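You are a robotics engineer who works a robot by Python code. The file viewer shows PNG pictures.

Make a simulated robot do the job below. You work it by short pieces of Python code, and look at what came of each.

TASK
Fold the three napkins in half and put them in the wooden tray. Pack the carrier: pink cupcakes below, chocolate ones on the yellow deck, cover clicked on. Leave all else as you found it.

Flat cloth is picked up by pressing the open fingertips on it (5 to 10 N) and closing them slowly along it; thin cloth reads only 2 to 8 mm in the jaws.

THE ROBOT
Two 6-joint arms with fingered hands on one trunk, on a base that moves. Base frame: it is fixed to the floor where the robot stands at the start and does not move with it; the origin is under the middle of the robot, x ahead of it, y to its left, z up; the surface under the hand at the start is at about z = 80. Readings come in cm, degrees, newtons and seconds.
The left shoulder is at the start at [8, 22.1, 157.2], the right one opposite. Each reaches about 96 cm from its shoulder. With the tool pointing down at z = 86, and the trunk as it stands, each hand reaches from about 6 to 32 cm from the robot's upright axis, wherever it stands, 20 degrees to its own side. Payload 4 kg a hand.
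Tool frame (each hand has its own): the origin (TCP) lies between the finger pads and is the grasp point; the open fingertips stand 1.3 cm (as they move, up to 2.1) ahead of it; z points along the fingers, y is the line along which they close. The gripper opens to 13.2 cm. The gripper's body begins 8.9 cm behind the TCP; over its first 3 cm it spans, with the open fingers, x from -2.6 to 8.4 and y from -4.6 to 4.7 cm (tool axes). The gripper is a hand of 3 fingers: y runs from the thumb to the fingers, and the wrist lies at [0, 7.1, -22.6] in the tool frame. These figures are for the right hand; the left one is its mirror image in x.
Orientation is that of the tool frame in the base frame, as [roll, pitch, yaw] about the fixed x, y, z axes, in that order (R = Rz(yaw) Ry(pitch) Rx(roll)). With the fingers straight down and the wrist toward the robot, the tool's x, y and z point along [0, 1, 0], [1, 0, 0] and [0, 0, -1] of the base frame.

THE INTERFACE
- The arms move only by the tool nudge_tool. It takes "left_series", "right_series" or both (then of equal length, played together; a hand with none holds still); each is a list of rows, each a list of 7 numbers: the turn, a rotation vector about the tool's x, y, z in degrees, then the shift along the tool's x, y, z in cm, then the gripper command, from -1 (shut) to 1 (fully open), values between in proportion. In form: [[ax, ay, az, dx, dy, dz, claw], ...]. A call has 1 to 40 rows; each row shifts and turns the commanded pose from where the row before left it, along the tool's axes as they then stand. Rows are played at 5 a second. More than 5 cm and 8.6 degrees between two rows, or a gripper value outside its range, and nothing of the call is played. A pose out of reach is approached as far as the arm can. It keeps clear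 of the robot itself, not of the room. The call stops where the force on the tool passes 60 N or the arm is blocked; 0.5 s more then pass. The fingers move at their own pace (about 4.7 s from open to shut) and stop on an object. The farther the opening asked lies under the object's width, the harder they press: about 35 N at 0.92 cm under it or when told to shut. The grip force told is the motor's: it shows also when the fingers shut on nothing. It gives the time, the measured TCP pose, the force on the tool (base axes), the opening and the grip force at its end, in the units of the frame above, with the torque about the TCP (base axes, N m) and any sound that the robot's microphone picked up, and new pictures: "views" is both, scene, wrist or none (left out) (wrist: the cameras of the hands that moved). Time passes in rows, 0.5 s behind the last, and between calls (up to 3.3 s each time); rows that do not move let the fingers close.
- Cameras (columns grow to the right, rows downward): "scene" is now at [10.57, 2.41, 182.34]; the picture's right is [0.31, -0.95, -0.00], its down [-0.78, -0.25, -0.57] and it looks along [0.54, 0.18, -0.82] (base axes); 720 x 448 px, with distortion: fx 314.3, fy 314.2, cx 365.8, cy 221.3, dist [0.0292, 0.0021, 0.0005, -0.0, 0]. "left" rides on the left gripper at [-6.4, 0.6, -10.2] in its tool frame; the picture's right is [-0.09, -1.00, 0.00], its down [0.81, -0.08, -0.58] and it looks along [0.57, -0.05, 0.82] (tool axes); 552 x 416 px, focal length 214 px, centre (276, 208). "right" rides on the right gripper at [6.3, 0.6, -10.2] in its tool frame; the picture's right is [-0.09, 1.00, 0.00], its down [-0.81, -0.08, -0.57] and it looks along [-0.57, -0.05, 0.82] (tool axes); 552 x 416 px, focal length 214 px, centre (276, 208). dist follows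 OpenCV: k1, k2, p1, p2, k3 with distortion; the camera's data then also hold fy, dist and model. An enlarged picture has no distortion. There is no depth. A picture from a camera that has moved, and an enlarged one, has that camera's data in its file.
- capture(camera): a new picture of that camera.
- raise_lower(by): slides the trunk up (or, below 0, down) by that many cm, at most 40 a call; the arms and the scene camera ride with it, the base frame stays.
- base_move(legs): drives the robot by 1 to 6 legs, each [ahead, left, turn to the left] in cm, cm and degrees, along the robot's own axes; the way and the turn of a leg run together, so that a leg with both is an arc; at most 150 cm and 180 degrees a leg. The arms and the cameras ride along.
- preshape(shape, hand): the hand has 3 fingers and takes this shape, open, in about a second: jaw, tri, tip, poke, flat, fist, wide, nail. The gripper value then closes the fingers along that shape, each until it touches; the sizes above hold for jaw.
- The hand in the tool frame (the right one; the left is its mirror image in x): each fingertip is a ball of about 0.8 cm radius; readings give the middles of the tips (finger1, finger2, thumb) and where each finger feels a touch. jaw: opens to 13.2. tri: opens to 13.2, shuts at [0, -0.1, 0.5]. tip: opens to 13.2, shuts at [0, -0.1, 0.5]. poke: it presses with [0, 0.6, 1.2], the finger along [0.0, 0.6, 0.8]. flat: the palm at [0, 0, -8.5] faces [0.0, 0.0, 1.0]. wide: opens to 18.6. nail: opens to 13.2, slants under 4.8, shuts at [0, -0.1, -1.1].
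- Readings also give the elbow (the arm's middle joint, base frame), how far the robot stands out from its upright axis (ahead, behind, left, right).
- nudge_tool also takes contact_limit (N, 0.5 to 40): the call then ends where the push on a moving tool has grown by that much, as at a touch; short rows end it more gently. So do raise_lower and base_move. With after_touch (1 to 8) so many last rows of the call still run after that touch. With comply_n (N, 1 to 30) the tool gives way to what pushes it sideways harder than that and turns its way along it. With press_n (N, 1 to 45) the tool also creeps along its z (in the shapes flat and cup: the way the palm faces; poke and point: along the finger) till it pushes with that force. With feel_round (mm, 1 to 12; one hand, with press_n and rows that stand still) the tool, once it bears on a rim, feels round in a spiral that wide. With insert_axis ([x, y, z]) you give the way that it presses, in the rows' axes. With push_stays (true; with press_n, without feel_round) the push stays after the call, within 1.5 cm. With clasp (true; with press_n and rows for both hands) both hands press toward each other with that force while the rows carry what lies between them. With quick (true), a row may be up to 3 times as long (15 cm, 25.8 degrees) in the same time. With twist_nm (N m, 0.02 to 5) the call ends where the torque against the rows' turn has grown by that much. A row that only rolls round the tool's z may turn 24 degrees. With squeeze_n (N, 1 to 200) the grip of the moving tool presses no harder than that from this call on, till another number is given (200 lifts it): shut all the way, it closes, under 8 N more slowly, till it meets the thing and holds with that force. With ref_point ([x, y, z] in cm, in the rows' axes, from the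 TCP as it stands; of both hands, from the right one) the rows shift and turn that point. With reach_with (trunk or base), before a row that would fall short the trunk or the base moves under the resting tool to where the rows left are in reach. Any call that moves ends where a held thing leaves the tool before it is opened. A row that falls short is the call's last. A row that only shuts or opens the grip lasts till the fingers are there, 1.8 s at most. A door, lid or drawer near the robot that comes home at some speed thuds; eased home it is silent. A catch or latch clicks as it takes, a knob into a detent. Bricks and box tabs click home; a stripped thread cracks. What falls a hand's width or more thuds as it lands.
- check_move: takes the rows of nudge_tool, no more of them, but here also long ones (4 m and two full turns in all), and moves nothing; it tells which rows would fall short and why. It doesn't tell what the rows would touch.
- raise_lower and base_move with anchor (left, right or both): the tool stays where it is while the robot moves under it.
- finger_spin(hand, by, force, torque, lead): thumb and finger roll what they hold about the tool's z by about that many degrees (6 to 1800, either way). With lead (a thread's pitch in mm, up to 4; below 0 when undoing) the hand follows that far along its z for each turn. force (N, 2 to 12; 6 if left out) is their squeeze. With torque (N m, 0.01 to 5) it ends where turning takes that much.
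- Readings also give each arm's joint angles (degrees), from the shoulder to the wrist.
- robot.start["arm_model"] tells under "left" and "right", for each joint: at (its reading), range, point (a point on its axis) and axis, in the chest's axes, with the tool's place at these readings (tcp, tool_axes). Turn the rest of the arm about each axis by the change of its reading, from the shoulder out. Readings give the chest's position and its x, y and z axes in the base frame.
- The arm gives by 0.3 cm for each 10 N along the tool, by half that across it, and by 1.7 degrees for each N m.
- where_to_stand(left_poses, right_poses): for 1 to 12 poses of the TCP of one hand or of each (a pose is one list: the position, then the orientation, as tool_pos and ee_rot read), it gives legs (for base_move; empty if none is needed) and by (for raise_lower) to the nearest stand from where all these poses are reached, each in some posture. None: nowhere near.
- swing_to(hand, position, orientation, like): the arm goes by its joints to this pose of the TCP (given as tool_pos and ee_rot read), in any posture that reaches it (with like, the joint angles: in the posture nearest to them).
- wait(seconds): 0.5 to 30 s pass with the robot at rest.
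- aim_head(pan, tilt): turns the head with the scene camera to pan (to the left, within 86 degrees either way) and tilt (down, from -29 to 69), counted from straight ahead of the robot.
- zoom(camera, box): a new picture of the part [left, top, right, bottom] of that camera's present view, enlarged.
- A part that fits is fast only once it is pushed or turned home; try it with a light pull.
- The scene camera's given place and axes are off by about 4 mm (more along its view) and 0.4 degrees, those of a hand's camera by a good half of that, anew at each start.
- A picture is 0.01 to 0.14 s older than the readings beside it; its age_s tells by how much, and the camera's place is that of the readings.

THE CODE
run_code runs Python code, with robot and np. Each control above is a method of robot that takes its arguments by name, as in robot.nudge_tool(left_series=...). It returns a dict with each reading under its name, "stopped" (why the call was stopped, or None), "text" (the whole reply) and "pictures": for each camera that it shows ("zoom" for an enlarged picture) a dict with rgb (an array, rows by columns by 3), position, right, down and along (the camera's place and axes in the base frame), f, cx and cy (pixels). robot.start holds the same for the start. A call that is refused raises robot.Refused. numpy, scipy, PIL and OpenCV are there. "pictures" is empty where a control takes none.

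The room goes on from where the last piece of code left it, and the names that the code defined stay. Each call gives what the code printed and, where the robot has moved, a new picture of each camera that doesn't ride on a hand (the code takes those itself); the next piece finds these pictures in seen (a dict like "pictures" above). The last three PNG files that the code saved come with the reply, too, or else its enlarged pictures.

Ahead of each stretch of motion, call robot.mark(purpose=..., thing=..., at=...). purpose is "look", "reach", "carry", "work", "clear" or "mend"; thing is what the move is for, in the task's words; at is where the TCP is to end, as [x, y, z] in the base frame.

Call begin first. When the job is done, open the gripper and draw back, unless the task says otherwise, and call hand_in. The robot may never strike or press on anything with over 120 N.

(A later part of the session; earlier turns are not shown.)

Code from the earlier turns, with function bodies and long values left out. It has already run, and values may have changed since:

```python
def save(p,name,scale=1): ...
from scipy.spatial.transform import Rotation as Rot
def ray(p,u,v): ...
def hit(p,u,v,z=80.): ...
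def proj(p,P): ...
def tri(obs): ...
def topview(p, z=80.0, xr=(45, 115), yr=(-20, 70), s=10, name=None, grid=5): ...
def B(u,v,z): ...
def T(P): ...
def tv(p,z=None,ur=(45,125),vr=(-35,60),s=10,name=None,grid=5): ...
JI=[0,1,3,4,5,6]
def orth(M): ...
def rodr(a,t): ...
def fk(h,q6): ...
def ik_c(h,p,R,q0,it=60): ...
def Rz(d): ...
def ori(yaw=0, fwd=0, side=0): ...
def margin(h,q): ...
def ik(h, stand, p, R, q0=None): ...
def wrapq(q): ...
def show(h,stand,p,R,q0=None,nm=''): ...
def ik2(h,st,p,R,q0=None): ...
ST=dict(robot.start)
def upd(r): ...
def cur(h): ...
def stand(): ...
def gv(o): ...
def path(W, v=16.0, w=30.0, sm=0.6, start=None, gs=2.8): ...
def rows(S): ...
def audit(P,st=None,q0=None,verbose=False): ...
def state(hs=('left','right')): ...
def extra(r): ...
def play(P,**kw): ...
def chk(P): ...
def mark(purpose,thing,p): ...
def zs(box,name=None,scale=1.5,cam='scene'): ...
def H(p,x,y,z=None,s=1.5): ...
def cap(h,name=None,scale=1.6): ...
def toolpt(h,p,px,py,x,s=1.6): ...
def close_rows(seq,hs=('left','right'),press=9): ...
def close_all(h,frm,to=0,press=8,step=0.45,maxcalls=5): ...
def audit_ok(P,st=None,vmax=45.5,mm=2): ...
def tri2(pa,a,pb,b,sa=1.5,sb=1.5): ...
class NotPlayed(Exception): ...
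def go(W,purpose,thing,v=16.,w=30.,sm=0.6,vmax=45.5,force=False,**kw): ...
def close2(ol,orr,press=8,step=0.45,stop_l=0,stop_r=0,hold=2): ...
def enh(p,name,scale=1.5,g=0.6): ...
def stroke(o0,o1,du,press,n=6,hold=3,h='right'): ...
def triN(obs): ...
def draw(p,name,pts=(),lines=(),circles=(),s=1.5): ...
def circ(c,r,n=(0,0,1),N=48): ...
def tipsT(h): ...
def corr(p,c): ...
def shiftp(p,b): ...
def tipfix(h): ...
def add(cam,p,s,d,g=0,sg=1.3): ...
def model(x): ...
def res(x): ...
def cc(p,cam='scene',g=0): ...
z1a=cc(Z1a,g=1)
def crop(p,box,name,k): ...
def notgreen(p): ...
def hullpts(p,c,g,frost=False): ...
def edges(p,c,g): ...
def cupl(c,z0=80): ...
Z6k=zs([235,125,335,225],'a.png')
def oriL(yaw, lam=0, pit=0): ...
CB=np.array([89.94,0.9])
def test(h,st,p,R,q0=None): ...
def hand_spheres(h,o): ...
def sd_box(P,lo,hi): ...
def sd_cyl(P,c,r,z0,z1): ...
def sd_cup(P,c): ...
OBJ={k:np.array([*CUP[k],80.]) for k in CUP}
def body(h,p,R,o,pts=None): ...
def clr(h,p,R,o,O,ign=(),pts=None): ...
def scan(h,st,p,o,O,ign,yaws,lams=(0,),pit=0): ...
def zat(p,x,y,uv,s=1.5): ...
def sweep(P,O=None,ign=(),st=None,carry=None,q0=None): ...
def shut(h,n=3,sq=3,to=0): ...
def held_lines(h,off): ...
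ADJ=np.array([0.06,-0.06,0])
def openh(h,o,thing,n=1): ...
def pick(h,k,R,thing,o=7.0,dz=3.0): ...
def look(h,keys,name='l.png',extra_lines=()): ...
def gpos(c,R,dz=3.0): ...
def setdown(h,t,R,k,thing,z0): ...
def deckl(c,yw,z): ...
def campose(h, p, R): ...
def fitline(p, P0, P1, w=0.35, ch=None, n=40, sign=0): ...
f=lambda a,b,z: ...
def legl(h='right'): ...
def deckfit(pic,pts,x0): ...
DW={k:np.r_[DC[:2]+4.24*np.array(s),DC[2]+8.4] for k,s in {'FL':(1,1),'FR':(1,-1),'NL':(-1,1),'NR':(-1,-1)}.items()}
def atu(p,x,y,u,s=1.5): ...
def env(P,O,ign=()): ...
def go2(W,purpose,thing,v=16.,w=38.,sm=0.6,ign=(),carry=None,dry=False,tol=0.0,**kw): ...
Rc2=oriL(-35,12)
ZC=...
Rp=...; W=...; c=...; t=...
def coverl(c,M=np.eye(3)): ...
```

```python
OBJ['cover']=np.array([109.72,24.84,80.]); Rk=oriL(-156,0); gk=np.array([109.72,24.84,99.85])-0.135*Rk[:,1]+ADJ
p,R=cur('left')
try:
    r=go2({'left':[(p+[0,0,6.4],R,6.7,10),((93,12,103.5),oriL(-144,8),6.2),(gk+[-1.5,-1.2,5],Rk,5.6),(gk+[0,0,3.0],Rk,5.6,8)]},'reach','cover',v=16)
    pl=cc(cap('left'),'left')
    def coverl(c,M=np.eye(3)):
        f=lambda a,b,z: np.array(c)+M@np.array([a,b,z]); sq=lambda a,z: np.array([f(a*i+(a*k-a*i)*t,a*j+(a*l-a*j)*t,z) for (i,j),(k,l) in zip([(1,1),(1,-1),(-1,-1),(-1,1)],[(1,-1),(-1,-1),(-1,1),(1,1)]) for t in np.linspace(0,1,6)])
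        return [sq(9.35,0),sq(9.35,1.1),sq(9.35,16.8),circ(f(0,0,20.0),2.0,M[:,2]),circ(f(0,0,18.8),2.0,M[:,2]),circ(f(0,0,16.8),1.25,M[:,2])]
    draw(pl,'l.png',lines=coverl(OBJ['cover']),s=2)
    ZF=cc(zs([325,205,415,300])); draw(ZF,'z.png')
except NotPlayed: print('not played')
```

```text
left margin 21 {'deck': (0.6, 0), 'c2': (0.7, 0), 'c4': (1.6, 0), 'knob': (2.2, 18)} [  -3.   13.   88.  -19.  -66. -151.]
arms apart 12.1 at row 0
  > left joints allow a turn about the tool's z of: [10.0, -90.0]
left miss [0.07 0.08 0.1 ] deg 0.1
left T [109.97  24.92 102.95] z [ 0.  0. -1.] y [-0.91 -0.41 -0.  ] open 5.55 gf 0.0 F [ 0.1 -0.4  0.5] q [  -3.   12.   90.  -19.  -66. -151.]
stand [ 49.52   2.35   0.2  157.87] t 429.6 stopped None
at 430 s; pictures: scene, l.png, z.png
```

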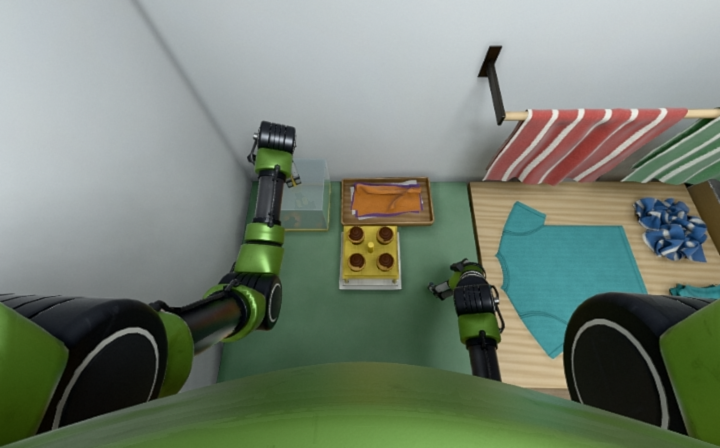

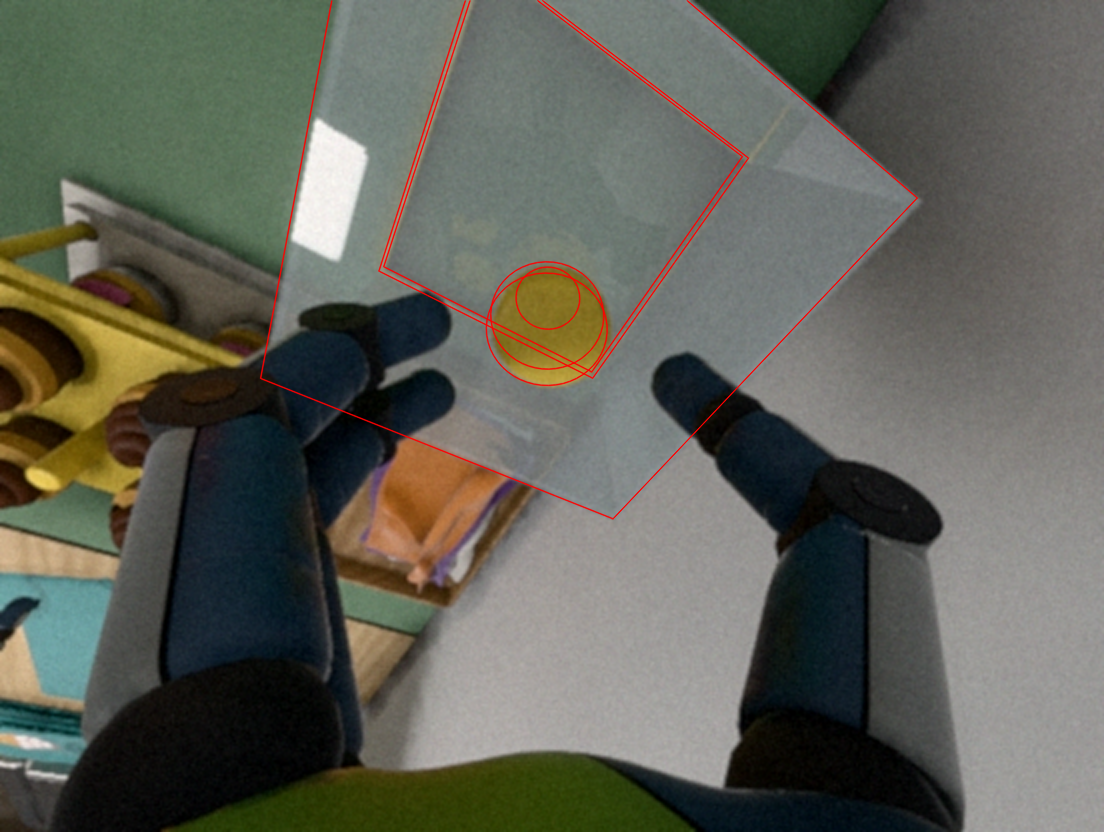

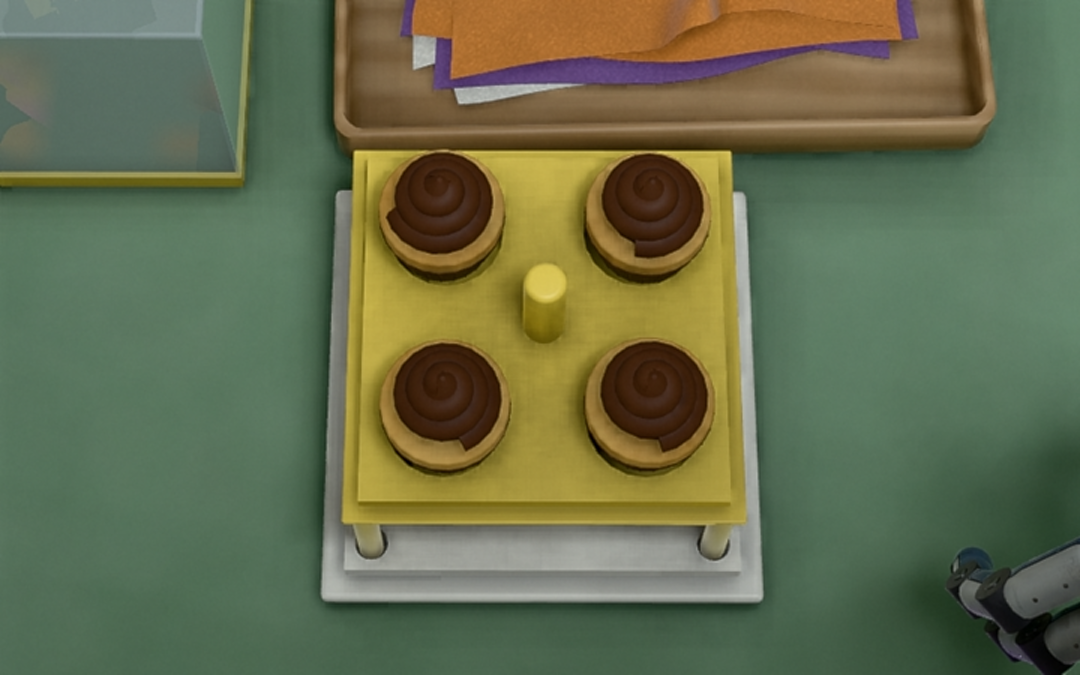

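```python
Rk=oriL(-156,0,1.3); gk=np.array([109.75,24.84,99.85])-0.135*Rk[:,1]*[1,1,0]
try:
    r=go2({'left':[(gk+[0,0,1.0],Rk,5.6),(gk,Rk,5.6,4)]},'reach','cover',v=7,ign=('knob',))
    LC0=cc(cap('left'),'left'); draw(LC0,'l0.png',lines=coverl(OBJ['cover']),s=2)
    r=shut('left',n=2,sq=28)
    LC1=cc(cap('left'),'left'); draw(LC1,'l.png',lines=coverl(OBJ['cover']),s=2)
    LC1z=cc(zs([120,0,500,286],cam='left'),'left')
    ZC1=cc(zs([245,150,345,240])); draw(ZC1,'z.png',lines=coverl(OBJ['cover']))
except NotPlayed: print('not played')
```

```text
left margin 21 {'cover': (1.7, 6)} [  -3.   14.   83.  -18.  -62. -150.]
arms apart 30.5 at row 0
  > left joints allow a turn about the tool's z of: [10.0, -100.0]
left miss [ 0.02 -0.    0.03] deg 0.3
left T [109.89  24.89  99.88] z [-0.01 -0.01 -1.  ] y [-0.91 -0.41  0.02] open 5.55 gf 0.1 F [-0.2 -0.3  0.4] q [  -3.   13.   84.  -19.  -62. -150.]
stand [ 49.52   2.35   0.2  157.87] t 431.1 stopped None
  > left_mean force: [0.29, 0.01, 0.45]
  > left_touch: [[-0.89, 1.78, 0.47], [1.02, 1.81, 0.48], [0.06, -1.92, 0.39]]
  > right_mean force: [0.06, -0.33, 0.31]
  > left joints allow a turn about the tool's z of: [10.0, -100.0]
left T [109.88  24.93  99.83] z [-0.02 -0.01 -1.  ] y [-0.91 -0.41  0.02] open 3.23 gf 27.6 F [0.7 0.5 0.1] q [  -3.   13.   84.  -19.  -63. -150.]
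stand [ 49.54   2.38   0.2  157.87] t 433.1 stopped None
[[-1.14, 2.15, 0.49], [1.23, 2.21, 0.56], [0.02, -2.4, 0.29]]
at 433 s; pictures: scene, l0.png, l.png, z.png
```

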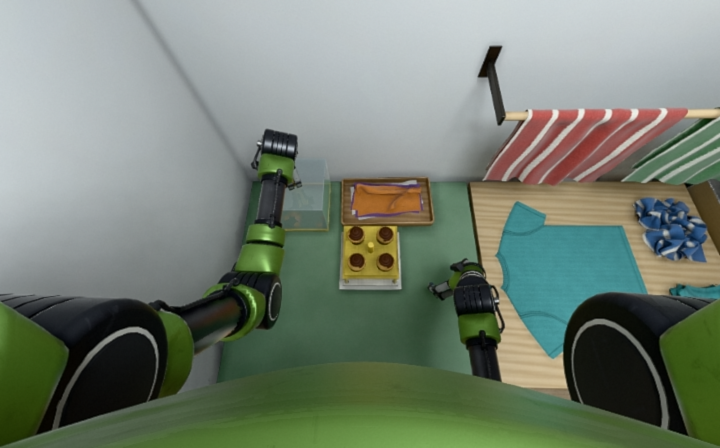

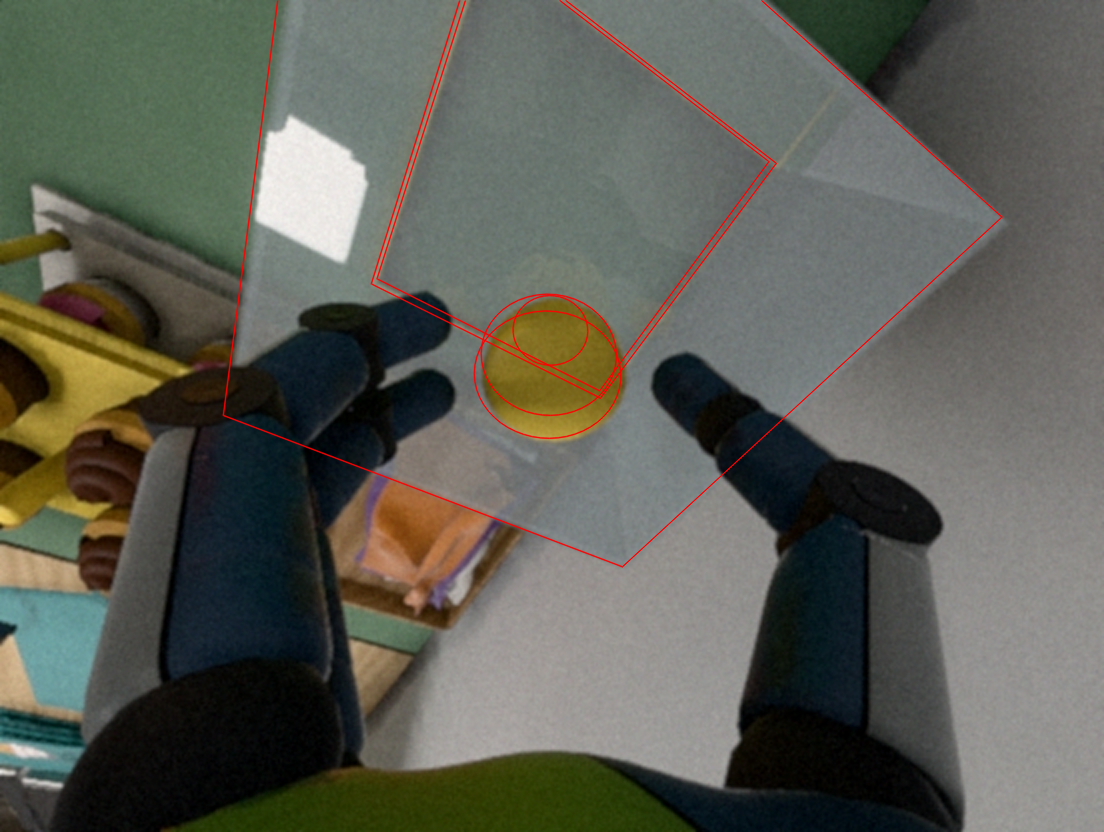

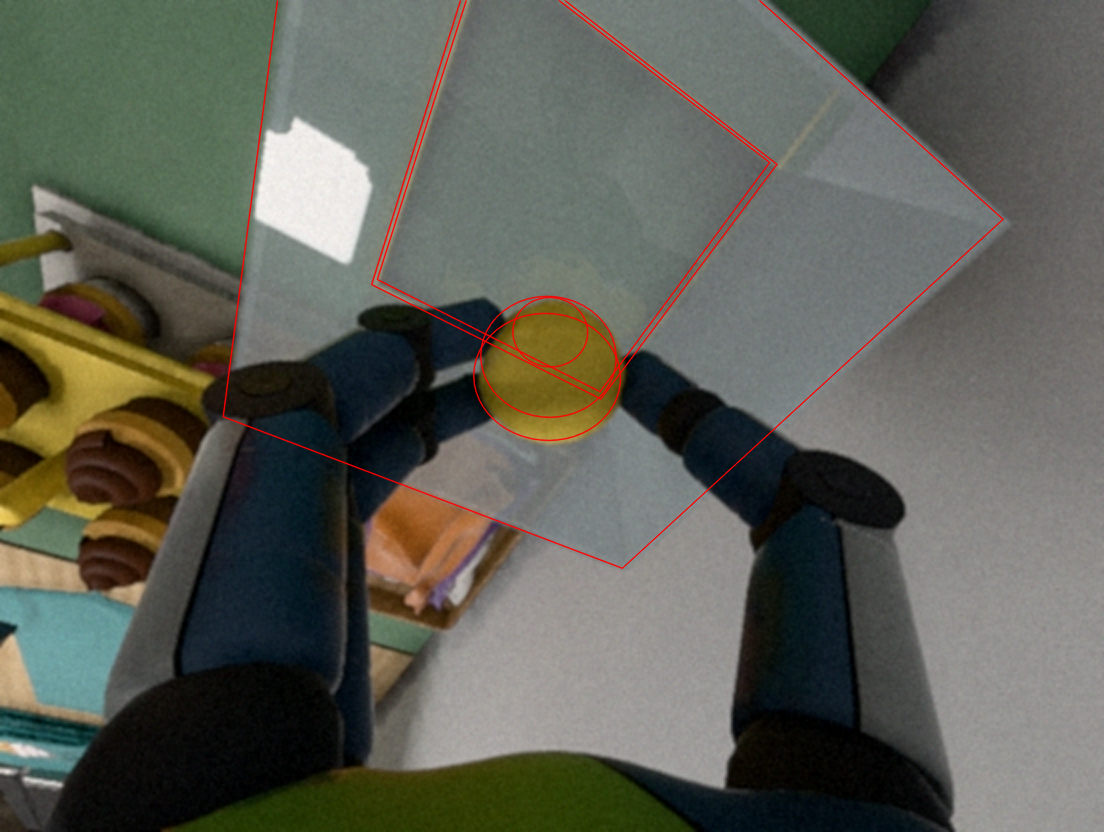

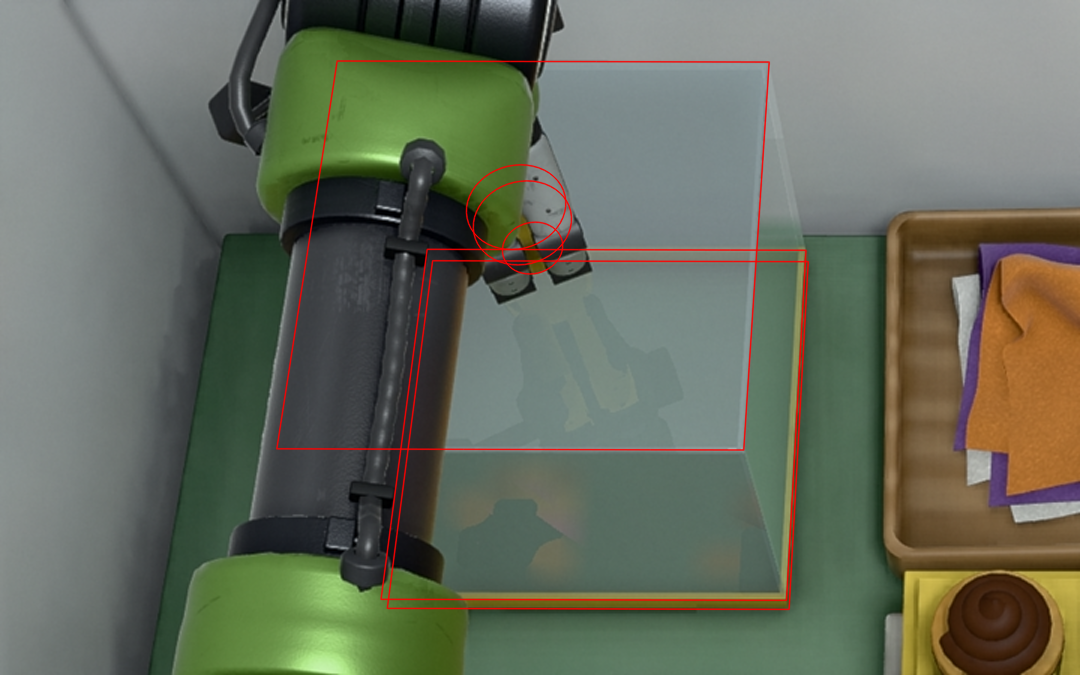

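```python
p0,R0=cur('left'); COFF=R0.T@(OBJ['cover']-p0); RCV=R0.T.copy()
tc=p0+np.r_[CB-OBJ['cover'][:2],0]
W={'left':[(p0+[0,0,1.5],R0,0,4),(p0+[-1,0,12],R0,0,12),(p0+[-6,-2.5,17.7],R0,0,12),(tc+[0,0,17.7],R0,0,12),(tc+[0,0,15.5],R0,0,6),(tc+[0,0,11.8],R0,0,6)]}
cov=OBJ.pop('cover')
P=go2(W,'carry','cover',v=12,dry=True)
q=np.array(ST['left_joint angles'])[JI]; worst={}
for p,R,_ in P['left']:
    q,e,pts=ik('left',stand(),p,R,q); c=p+R@COFF
    A=np.array([pts[2]*(1-t)+pts[4]*t for t in np.linspace(0,1,8)]); d=(sd_box(A,c+[-9.4,-9.4,0],c+[9.4,9.4,16.8])-[8,7,6,5,5,5,6,6.5]).min(); worst['arm']=min(worst.get('arm',99),d)
    rim=coverl(c)[0]; rim=np.vstack([rim[i]*(1-t)+rim[i+1]*t for i in range(len(rim)-1) for t in (0,.25,.5,.75)])
    for k,v in env(rim,OBJ,('table',)).items(): worst[k]=min(worst.get(k,99),v.min())
print({k:round(float(v),1) for k,v in worst.items() if v<6})
if min(worst.values())>1.0:
    try:
        r=go2(W,'carry','cover',v=12)
        def covpose(): 
            p,R=cur('left'); return p+R@COFF,R@RCV
        c,M=covpose(); print(c,Rot.from_matrix(M).as_rotvec(degrees=True).round(2))
        LC2=cc(cap('left'),'left'); draw(LC2,'l.png',lines=coverl(c,M),s=2)
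        ZC2=cc(zs([310,190,440,305])); draw(ZC2,'z.png',lines=coverl(c,M))
        RC2=cc(zs([220,130,420,340],cam='right'),'right'); draw(RC2,'r.png',lines=coverl(c,M)[:2])
    except NotPlayed: print('not played')
```

```text
left margin 8 {} [ -44.    3.  116.  -36. -100. -125.]
arms apart 16.9 at row 29
{'back': 4.3, 'tray': 5.0, 'base': 4.7, 'p1': 5.9, 'p2': 5.9, 'p3': 5.9, 'p4': 6.0, 'deck': 1.9, 'post': 2.7, 'c3': 1.7, 'c4': 1.7, 'c1': 1.7, 'c2': 1.7}
left margin 8 {} [ -44.    3.  116.  -36. -100. -125.]
arms apart 16.9 at row 29
  > left_touch: [[-0.89, 1.66, 0.46], [1.05, 1.82, 0.52], [-0.01, -1.88, 0.38]]
  > left joints allow a turn about the tool's z of: [50.0, -20.0]
left miss [-0.04 -0.08  0.02] deg 0.1
left T [ 90.06   0.91 111.65] z [-0.02 -0.01 -1.  ] y [-0.91 -0.41  0.02] open 3.2 gf 27.9 F [-0.1 -0.7 -3.8] q [ -45.    3.  117.  -37. -101. -125.]
stand [ 49.47   2.28   0.2  157.86] t 439.7 stopped None
[89.91  0.87 91.82] [ 0.13 -0.05  0.  ]
at 440 s; pictures: scene, l.png, z.png, r.png
```

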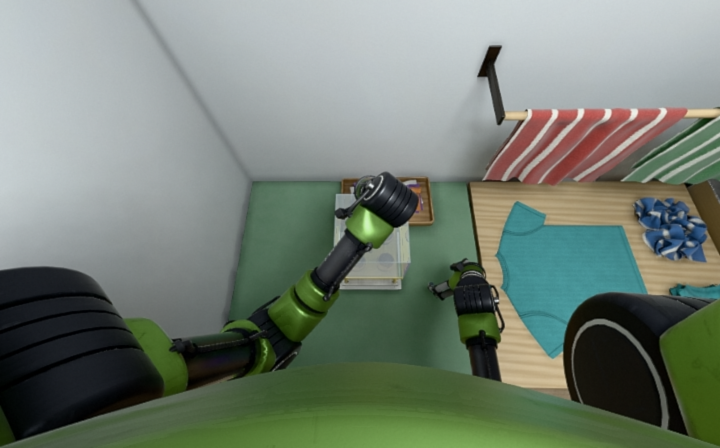

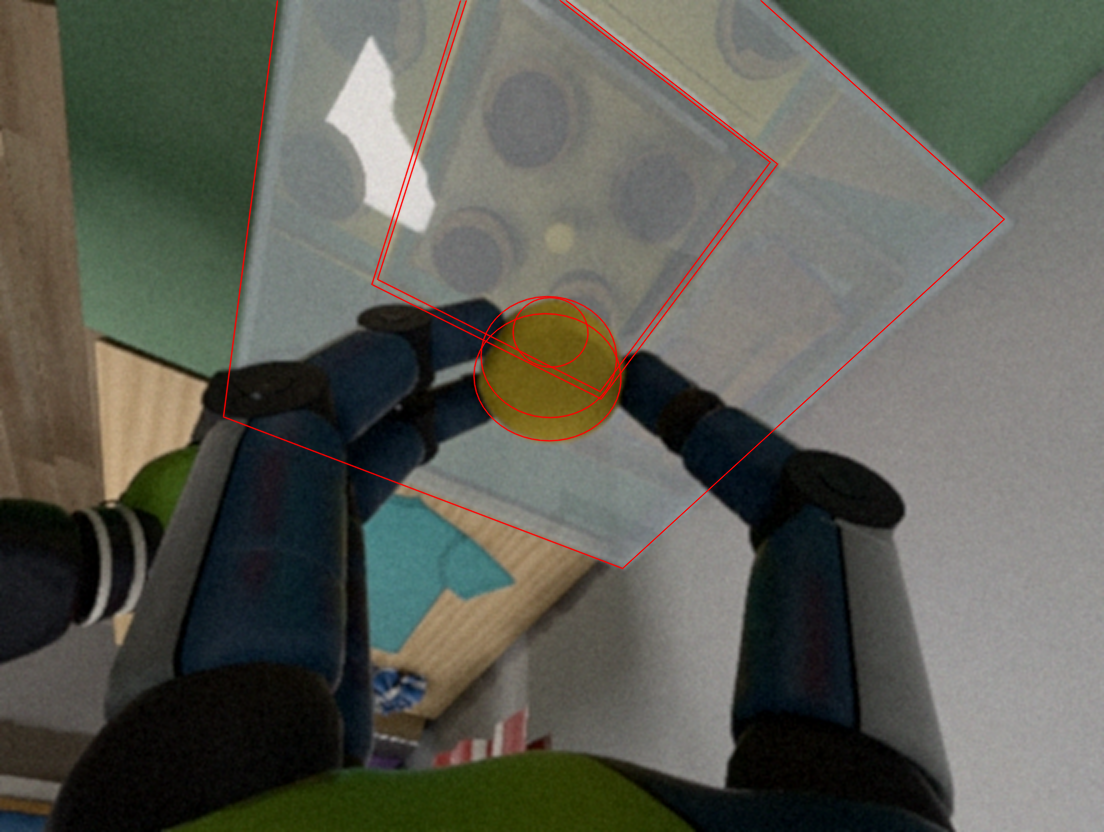

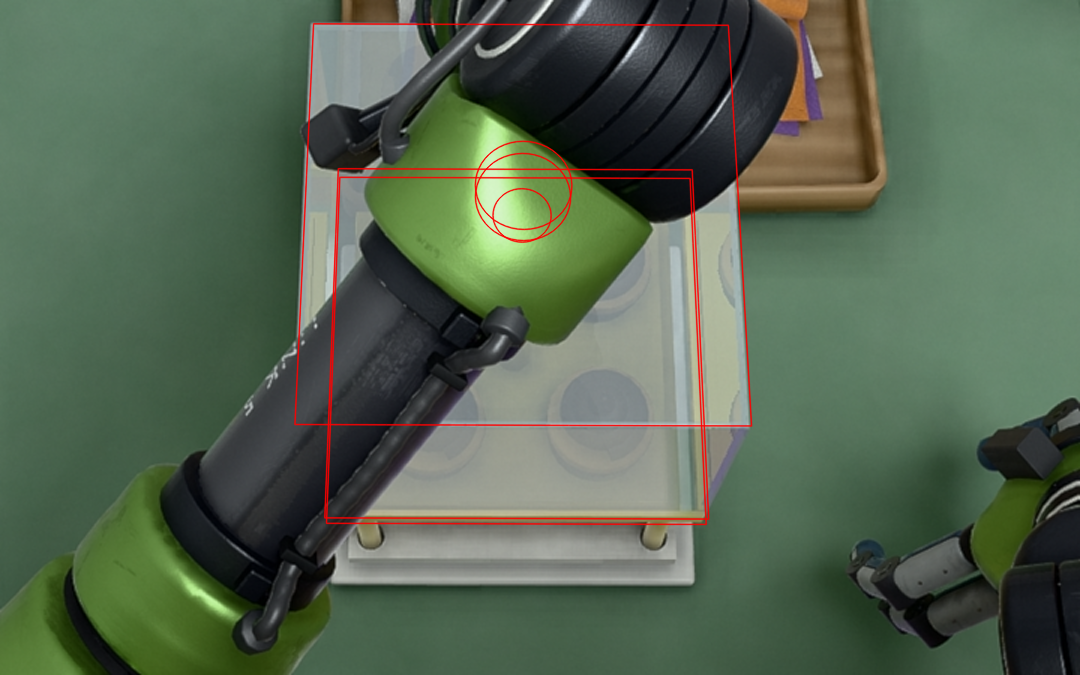

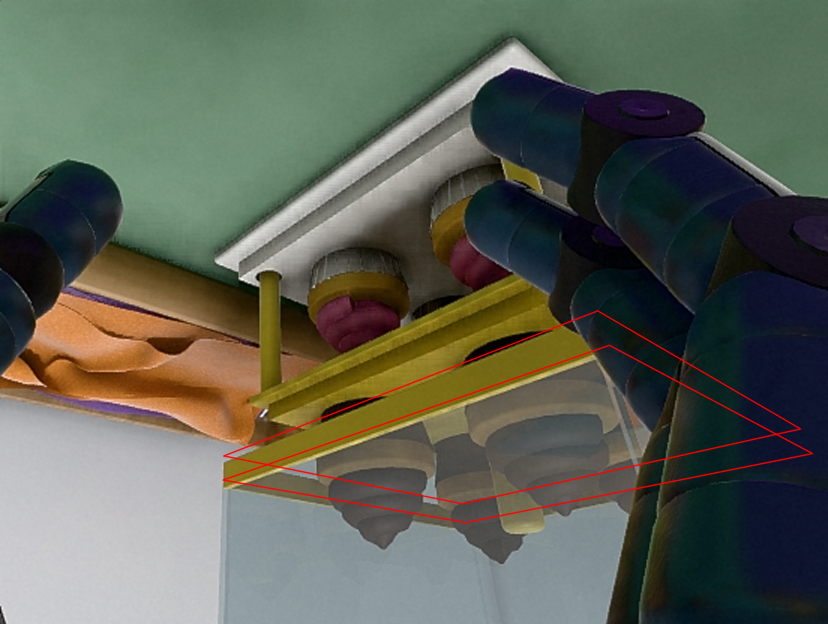

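```python
p,R=cur('left'); c,M=covpose(); Rn=M.T@R; pn=np.r_[CB,82.4]-Rn@COFF
try:
    r=go2({'left':[(pn+[0,0,8],Rn,0),(pn,Rn,0)]},'carry','cover',v=2.5,sm=0.2,contact_limit=4)
    c,M=covpose(); print(c,Rot.from_matrix(M).as_rotvec(degrees=True).round(2))
    def basel():
        sq=lambda a,z: np.array([[CB[0]+a*i,CB[1]+a*j,z] for i,j in[(1,1),(1,-1),(-1,-1),(-1,1),(1,1)]]); return [sq(8.92,81.8)]
    ZC3=cc(zs([335,255,410,300])); draw(ZC3,'z.png',lines=coverl(c,M)[:1]); save(ZC3,'z0.png',1.5)
    RC3=cc(zs([240,135,390,250],cam='right'),'right'); draw(RC3,'r.png',lines=coverl(c,M)[:2]+basel(),s=2)
except NotPlayed: print('not played')
```

```text
left margin 15 {} [ -44.   -1.  104.  -35.  -88. -116.]
arms apart 12.7 at row 20
  > left_touch: [[-1.0, 1.71, 0.47], [0.96, 1.73, 0.6], [-0.04, -1.91, 0.38]]
  > left joints allow a turn about the tool's z of: [50.0, -40.0]
left miss [-0.11  0.07  0.05] deg 0.1
left T [ 89.99   1.05 102.28] z [-0.02 -0.01 -1.  ] y [-0.91 -0.41  0.02] open 3.2 gf 28.0 F [-0.1 -0.2 -2.8] q [ -44.   -1.  105.  -36.  -88. -115.]
stand [ 49.47   2.28   0.2  157.86] t 444.1 stopped None
[89.85  1.01 82.45] [ 0.13 -0.05  0.  ]
at 444 s; pictures: scene, z.png, z0.png, r.png
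```

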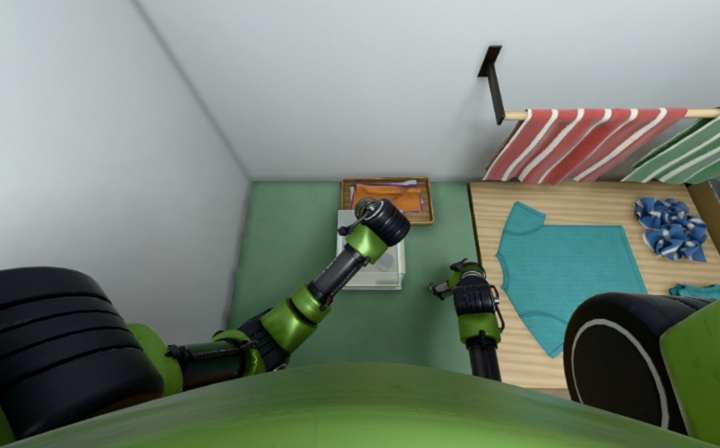

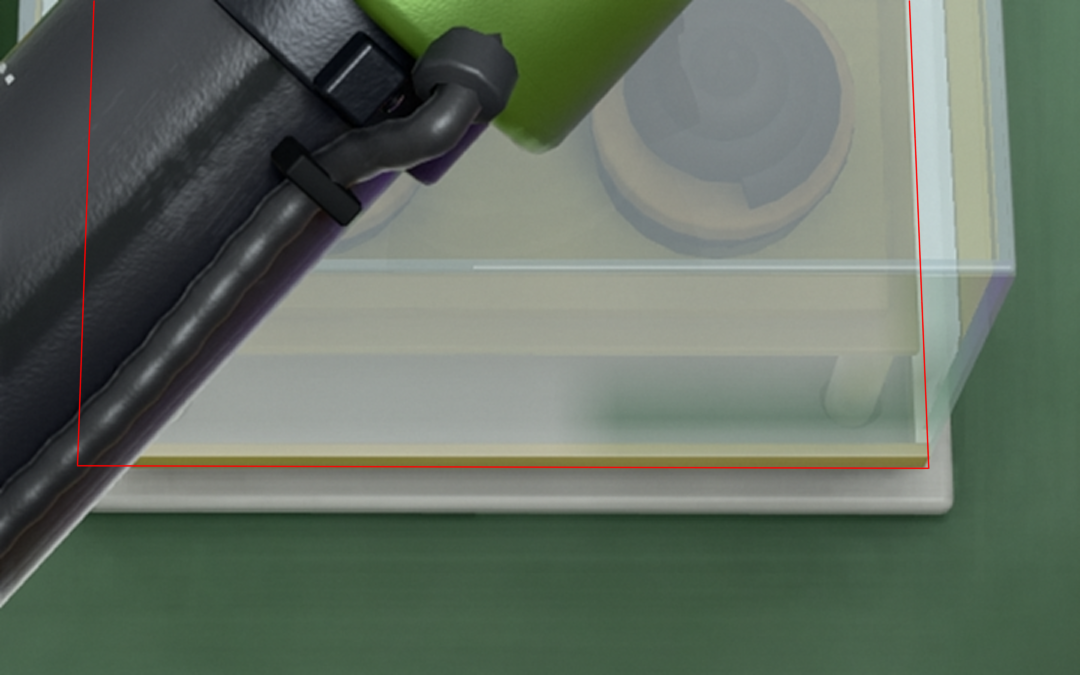

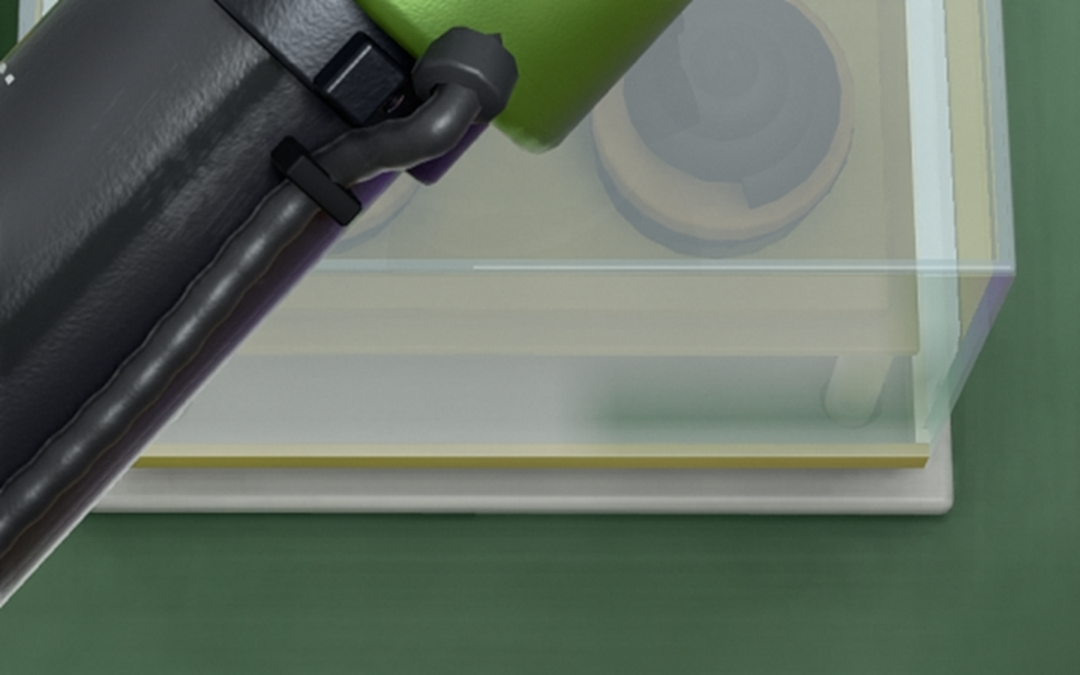

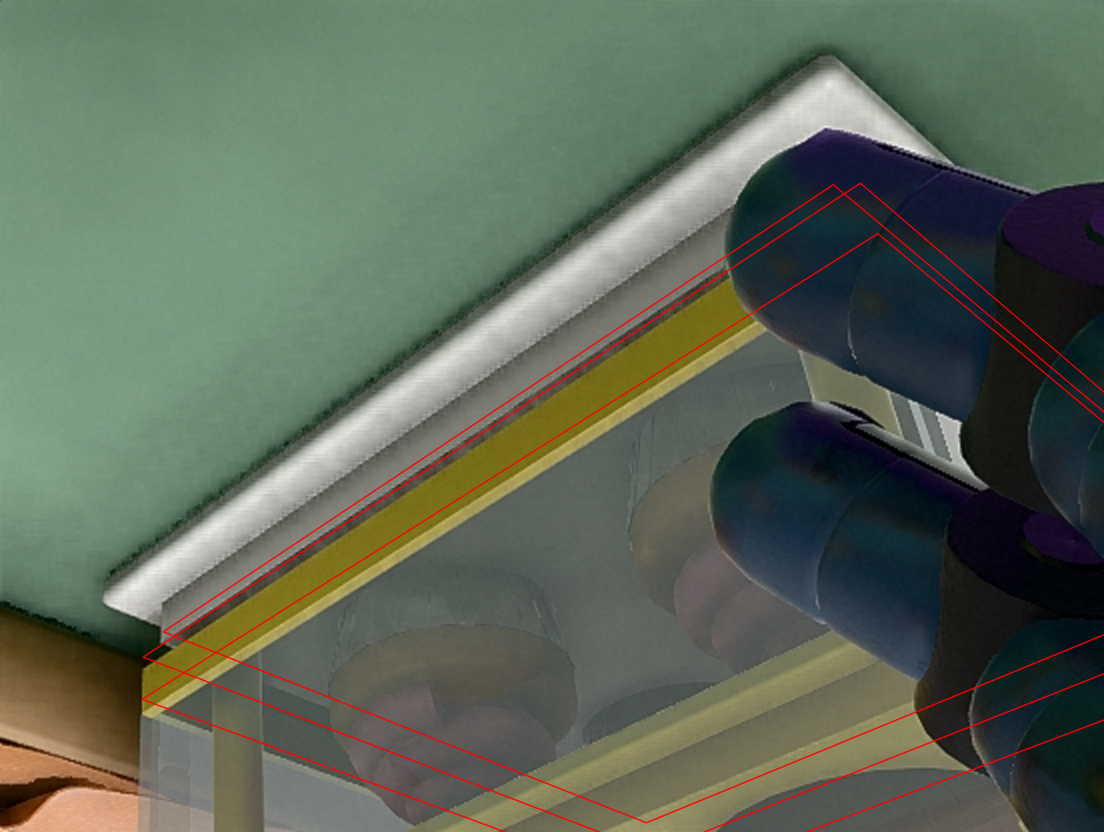

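```python
p,R=cur('left'); c,M=covpose(); dxy=np.r_[CB-c[:2],0]
try:
    r=go2({'left':[(p+dxy+[0,0,-0.3],R,0,0.8),(p+dxy+[0,0,-1.9],R,0,1.0)]},'carry','cover',v=1.0,sm=0.2,contact_limit=6)
    c,M=covpose(); print(c,Rot.from_matrix(M).as_rotvec(degrees=True).round(2)); print(r['text'])
    ZC3=cc(zs([335,255,410,300])); draw(ZC3,'z.png',lines=coverl(c,M)[:1])
    RC3=cc(zs([240,135,390,250],cam='right'),'right'); save(RC3,'r.png',2)
except NotPlayed: print('not played')
```

```text
left margin 27 {} [ -44.   -1.  102.  -36.  -85. -114.]
arms apart 11.8 at row 12
  > left_touch: [[-0.9, 1.7, 0.46], [1.01, 1.68, 0.49], [0.0, -1.87, 0.42]]
  > left joints allow a turn about the tool's z of: [50.0, -40.0]
  > stopped in row 12 (left hand): the force on the tool changed by as much as was asked; the commanded pose now lies on the row's line, as far along as the tool got
left miss [0.02 0.01 0.34] deg 0.0
left T [ 90.11   0.95 100.72] z [-0.02 -0.01 -1.  ] y [-0.91 -0.41  0.02] open 3.23 gf 28.3 F [ 0.2 -0.8 -0.4] q [ -44.   -1.  103.  -36.  -86. -114.]
stand [ 49.47   2.25   0.2  157.86] t 447.2 stopped stopped in row 12 (left hand): the force on the tool changed by as much as was asked; the commanded pose now lies on the row's line, as far along as the tool got
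[89.96  0.91 80.89] [ 0.13 -0.05  0.  ]
time: 447.2
left_tool_pos: [85.35, 28.9, 100.72]
left_ee_rot: [179.0, 0.0, -47.8]
left_force: [0.4, -0.7, -0.4]
left_ft_torque: [0.02, -0.03, 0.02]
left_opening: 3.23
left_gripper_force: 28.3
left_shape: jaw
left_fingertips: [[-1.17, 2.03, 0.48], [1.23, 2.21, 0.56], [-0.01, -2.54, 0.31]]
left_touch: [[-0.9, 1.7, 0.46], [1.01, 1.68, 0.49], [0.0, -1.87, 0.42]]
left_joint angles: [-44.5, -1.2, 0.0, 102.8, -36.0, -86.0, -113.8]
left_elbow: [49.6, 39.71, 120.3]
right_tool_pos: [83.2, 6.12, 92.91]
right_ee_rot: [-179.8, 20.3, -116.6]
right_force: [-0.2, -0.3, 0.6]
right_ft_torque: [0.05, 0.0, 0.04]
right_opening: 6.62
right_gripper_force: 0.0
right_shape: jaw
right_fingertips: [[1.22, 4.12, 0.53], [-1.16, 4.16, 0.5], [0.04, -4.26, 0.46]]
right_joint angles: [3.3, -36.8, 0.0, 113.7, -22.7, -36.4, -117.7]
right_elbow: [41.8, -5.9, 125.6]
left joints allow a turn about the tool's z of: [50.0, -40.0]
trunk travel left (down, up): [-83.1, 0.9]
robot x, y, heading: [46.03, 17.52, 18.3]
stands out: [47.0, 29.0, 32.0, 32.0]
chest position: [46.32, 17.51, 157.86]
chest axes: [[0.9504, 0.3109, -0.0009], [-0.3109, 0.9504, 0.0007], [0.0011, -0.0004, 1.0]]
head pan, tilt: [0.0, 66.0]
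stopped in row 12 (left hand): the force on the tool changed by as much as was asked; the commanded pose now lies on the row's line, as far along as the tool got
at 447 s; pictures: scene, z.png, r.png
```

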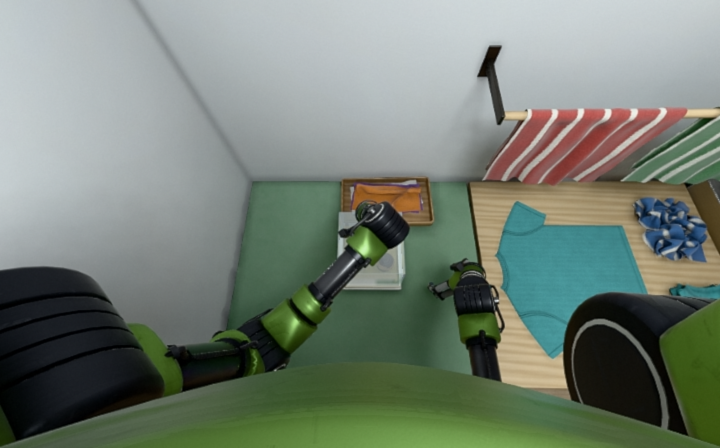

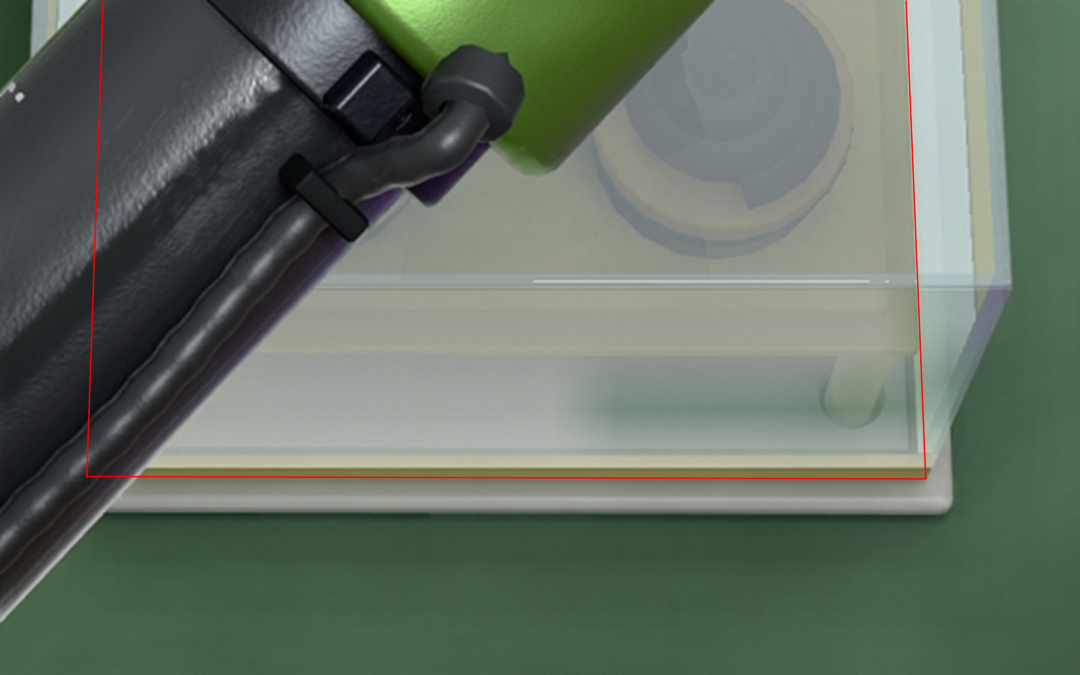

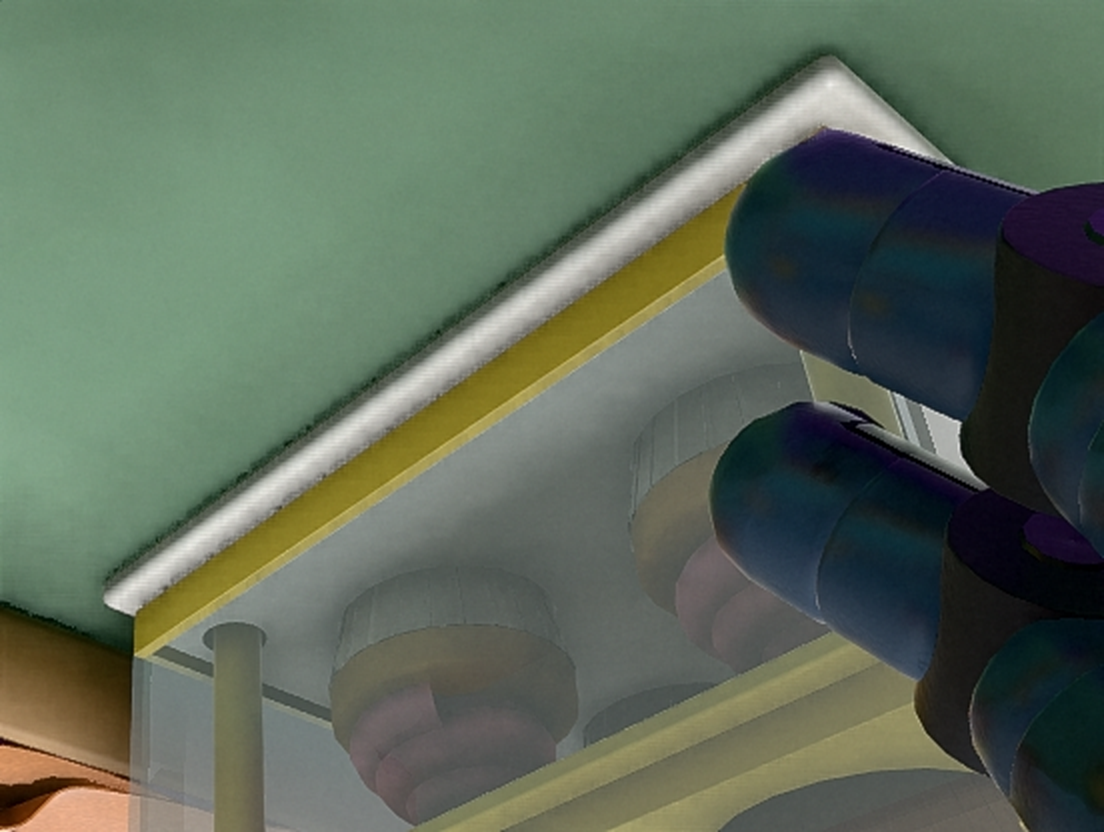

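```python
mark('work','cover',cur('left')[0])
r=upd(robot.nudge_tool(left_series=[[0,0,0,0,0,0,-1]]*7,press_n=22,squeeze_n=35)); extra(r); state(['left'])
print([l for l in r['text'].split('\n') if 'sound' in l.lower() or 'click' in l.lower() or 'hear' in l.lower()]); print(list(r.keys()))
```

```text
> left_mean force: [-0.1, 0.77, 13.75]
  > left_touch: [[-0.91, 1.78, 0.54], [1.01, 1.81, 0.54], [0.06, -1.81, 0.34]]
  > right_mean force: [-0.01, -0.29, 0.35]
  > left joints allow a turn about the tool's z of: [50.0, -50.0]
left T [ 90.16   0.9  100.56] z [-0.01 -0.01 -1.  ] y [-0.91 -0.41  0.02] open 3.38 gf 34.6 F [ 1.1  1.  17.8] q [ -44.   -1.  102.  -36.  -85. -114.]
stand [ 49.29   2.34   0.2  157.87] t 448.8 stopped None
[]
['stopped', 'text', 'time', 'left_tool_pos', 'left_ee_rot', 'left_force', 'left_mean force', 'left_ft_torque', 'left_opening', 'left_gripper_force', 'left_shape', 'left_fingertips', 'left_touch', 'left_joint angles', 'left_elbow', 'right_tool_pos', 'right_ee_rot', 'right_force', 'right_mean force', 'right_ft_torque', 'right_opening', 'right_gripper_force', 'right_shape', 'right_fingertips', 'right_joint angles', 'right_elbow', "left joints allow a turn about the tool's z of", 'trunk travel left (down, up)', 'robot x, y, heading', 'stands out', 'chest position', 'chest axes', 'head pan, tilt', 'pictures']
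at 449 s; pictures: scene
```

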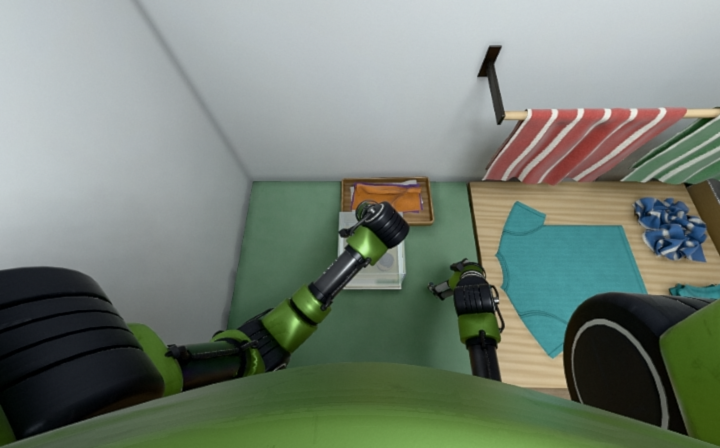

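```python
r=upd(robot.nudge_tool(left_series=[[0,0,0,0,0,0,-1]]*10,press_n=36)); print(r['text'])
```

```text
time: 451.0
left_tool_pos: [85.42, 28.88, 100.36]
left_ee_rot: [179.1, -0.6, -47.8]
left_force: [-1.3, 5.0, 31.6]
left_mean force: [-0.37, 3.47, 29.76]
left_ft_torque: [0.04, 0.12, 0.05]
left_opening: 3.55
left_gripper_force: 35.6
left_shape: jaw
left_fingertips: [[-1.19, 2.21, 0.39], [1.15, 2.15, 0.41], [-0.03, -2.37, 0.26]]
left_touch: [[-0.88, 1.72, 0.39], [1.0, 1.88, 0.41], [-0.04, -1.95, 0.28]]
left_joint angles: [-44.3, -1.0, 0.0, 101.8, -35.8, -84.9, -113.3]
left_elbow: [49.7, 39.7, 120.3]
right_tool_pos: [82.97, 6.16, 93.0]
right_ee_rot: [-179.7, 20.3, -116.6]
right_force: [-0.1, -0.1, 0.3]
right_mean force: [0.05, -0.3, 0.42]
right_ft_torque: [0.04, 0.0, 0.03]
right_opening: 6.62
right_gripper_force: 0.2
right_shape: jaw
right_fingertips: [[1.22, 4.12, 0.53], [-1.16, 4.16, 0.5], [0.04, -4.26, 0.46]]
right_joint angles: [3.3, -36.8, 0.0, 113.6, -22.7, -36.3, -117.6]
right_elbow: [41.8, -5.9, 125.6]
left joints allow a turn about the tool's z of: [50.0, -50.0]
trunk travel left (down, up): [-83.1, 0.9]
robot x, y, heading: [46.03, 17.52, 18.3]
stands out: [48.0, 29.0, 32.0, 31.0]
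chest position: [45.93, 17.58, 157.88]
chest axes: [[0.9504, 0.311, 0.0014], [-0.311, 0.9504, -0.0005], [-0.0015, 0.0001, 1.0]]
head pan, tilt: [0.0, 66.0]
heard: snap
at 451 s; pictures: scene
```

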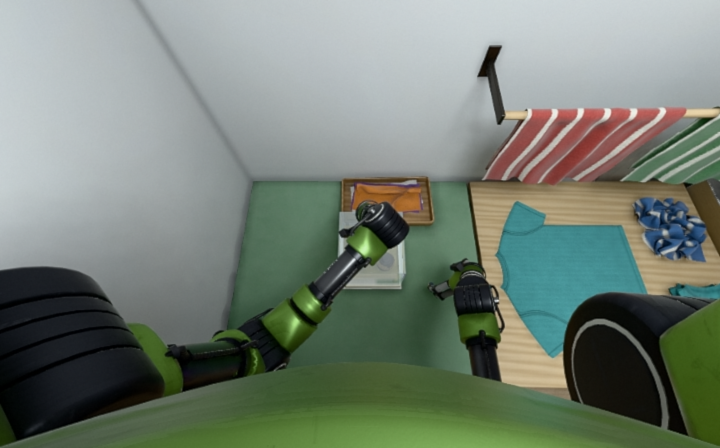

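```python
mark('work','cover',cur('left')[0]+[0,0,0.5])
r=upd(robot.wait(seconds=0.5)); print(ST['left_force'],cur('left')[0].round(2))
for i in range(4):
    F=ST['left_force'][2]
    if F<-6: break
    dz=min(max((F+7.0)*0.035,0.08),1.2); p,R=cur('left'); d=R.T@np.array([0,0,dz]); n=max(1,int(np.ceil(dz/0.3)))
    r=upd(robot.nudge_tool(left_series=[[0,0,0,*(d/n),-1]]*n+[[0,0,0,0,0,0,-1]]*2)); print(round(dz,2),ST['left_force'],r.get('left_mean force'),cur('left')[0].round(2),[l for l in r['text'].split('\n') if 'heard' in l])
RC4=cc(zs([240,135,390,250],cam='right'),'right'); save(RC4,'r.png',2)
```

```text
[-0.9, 4.7, 32.0] [ 90.17   0.91 100.36]
1.2 [2.3, 0.5, 6.8] [1.93, 0.77, 7.39] [ 90.16   0.93 100.47] []
0.48 [3.2, 1.0, -2.3] [2.99, 1.04, -1.8] [ 90.16   0.93 100.51] []
0.16 [4.2, -0.9, -4.9] [3.64, -0.56, -4.82] [ 90.16   0.94 100.53] []
0.08 [4.3, 0.3, -7.1] [3.64, 0.13, -6.69] [ 90.16   0.94 100.54] []
at 455 s; pictures: scene, r.png
```

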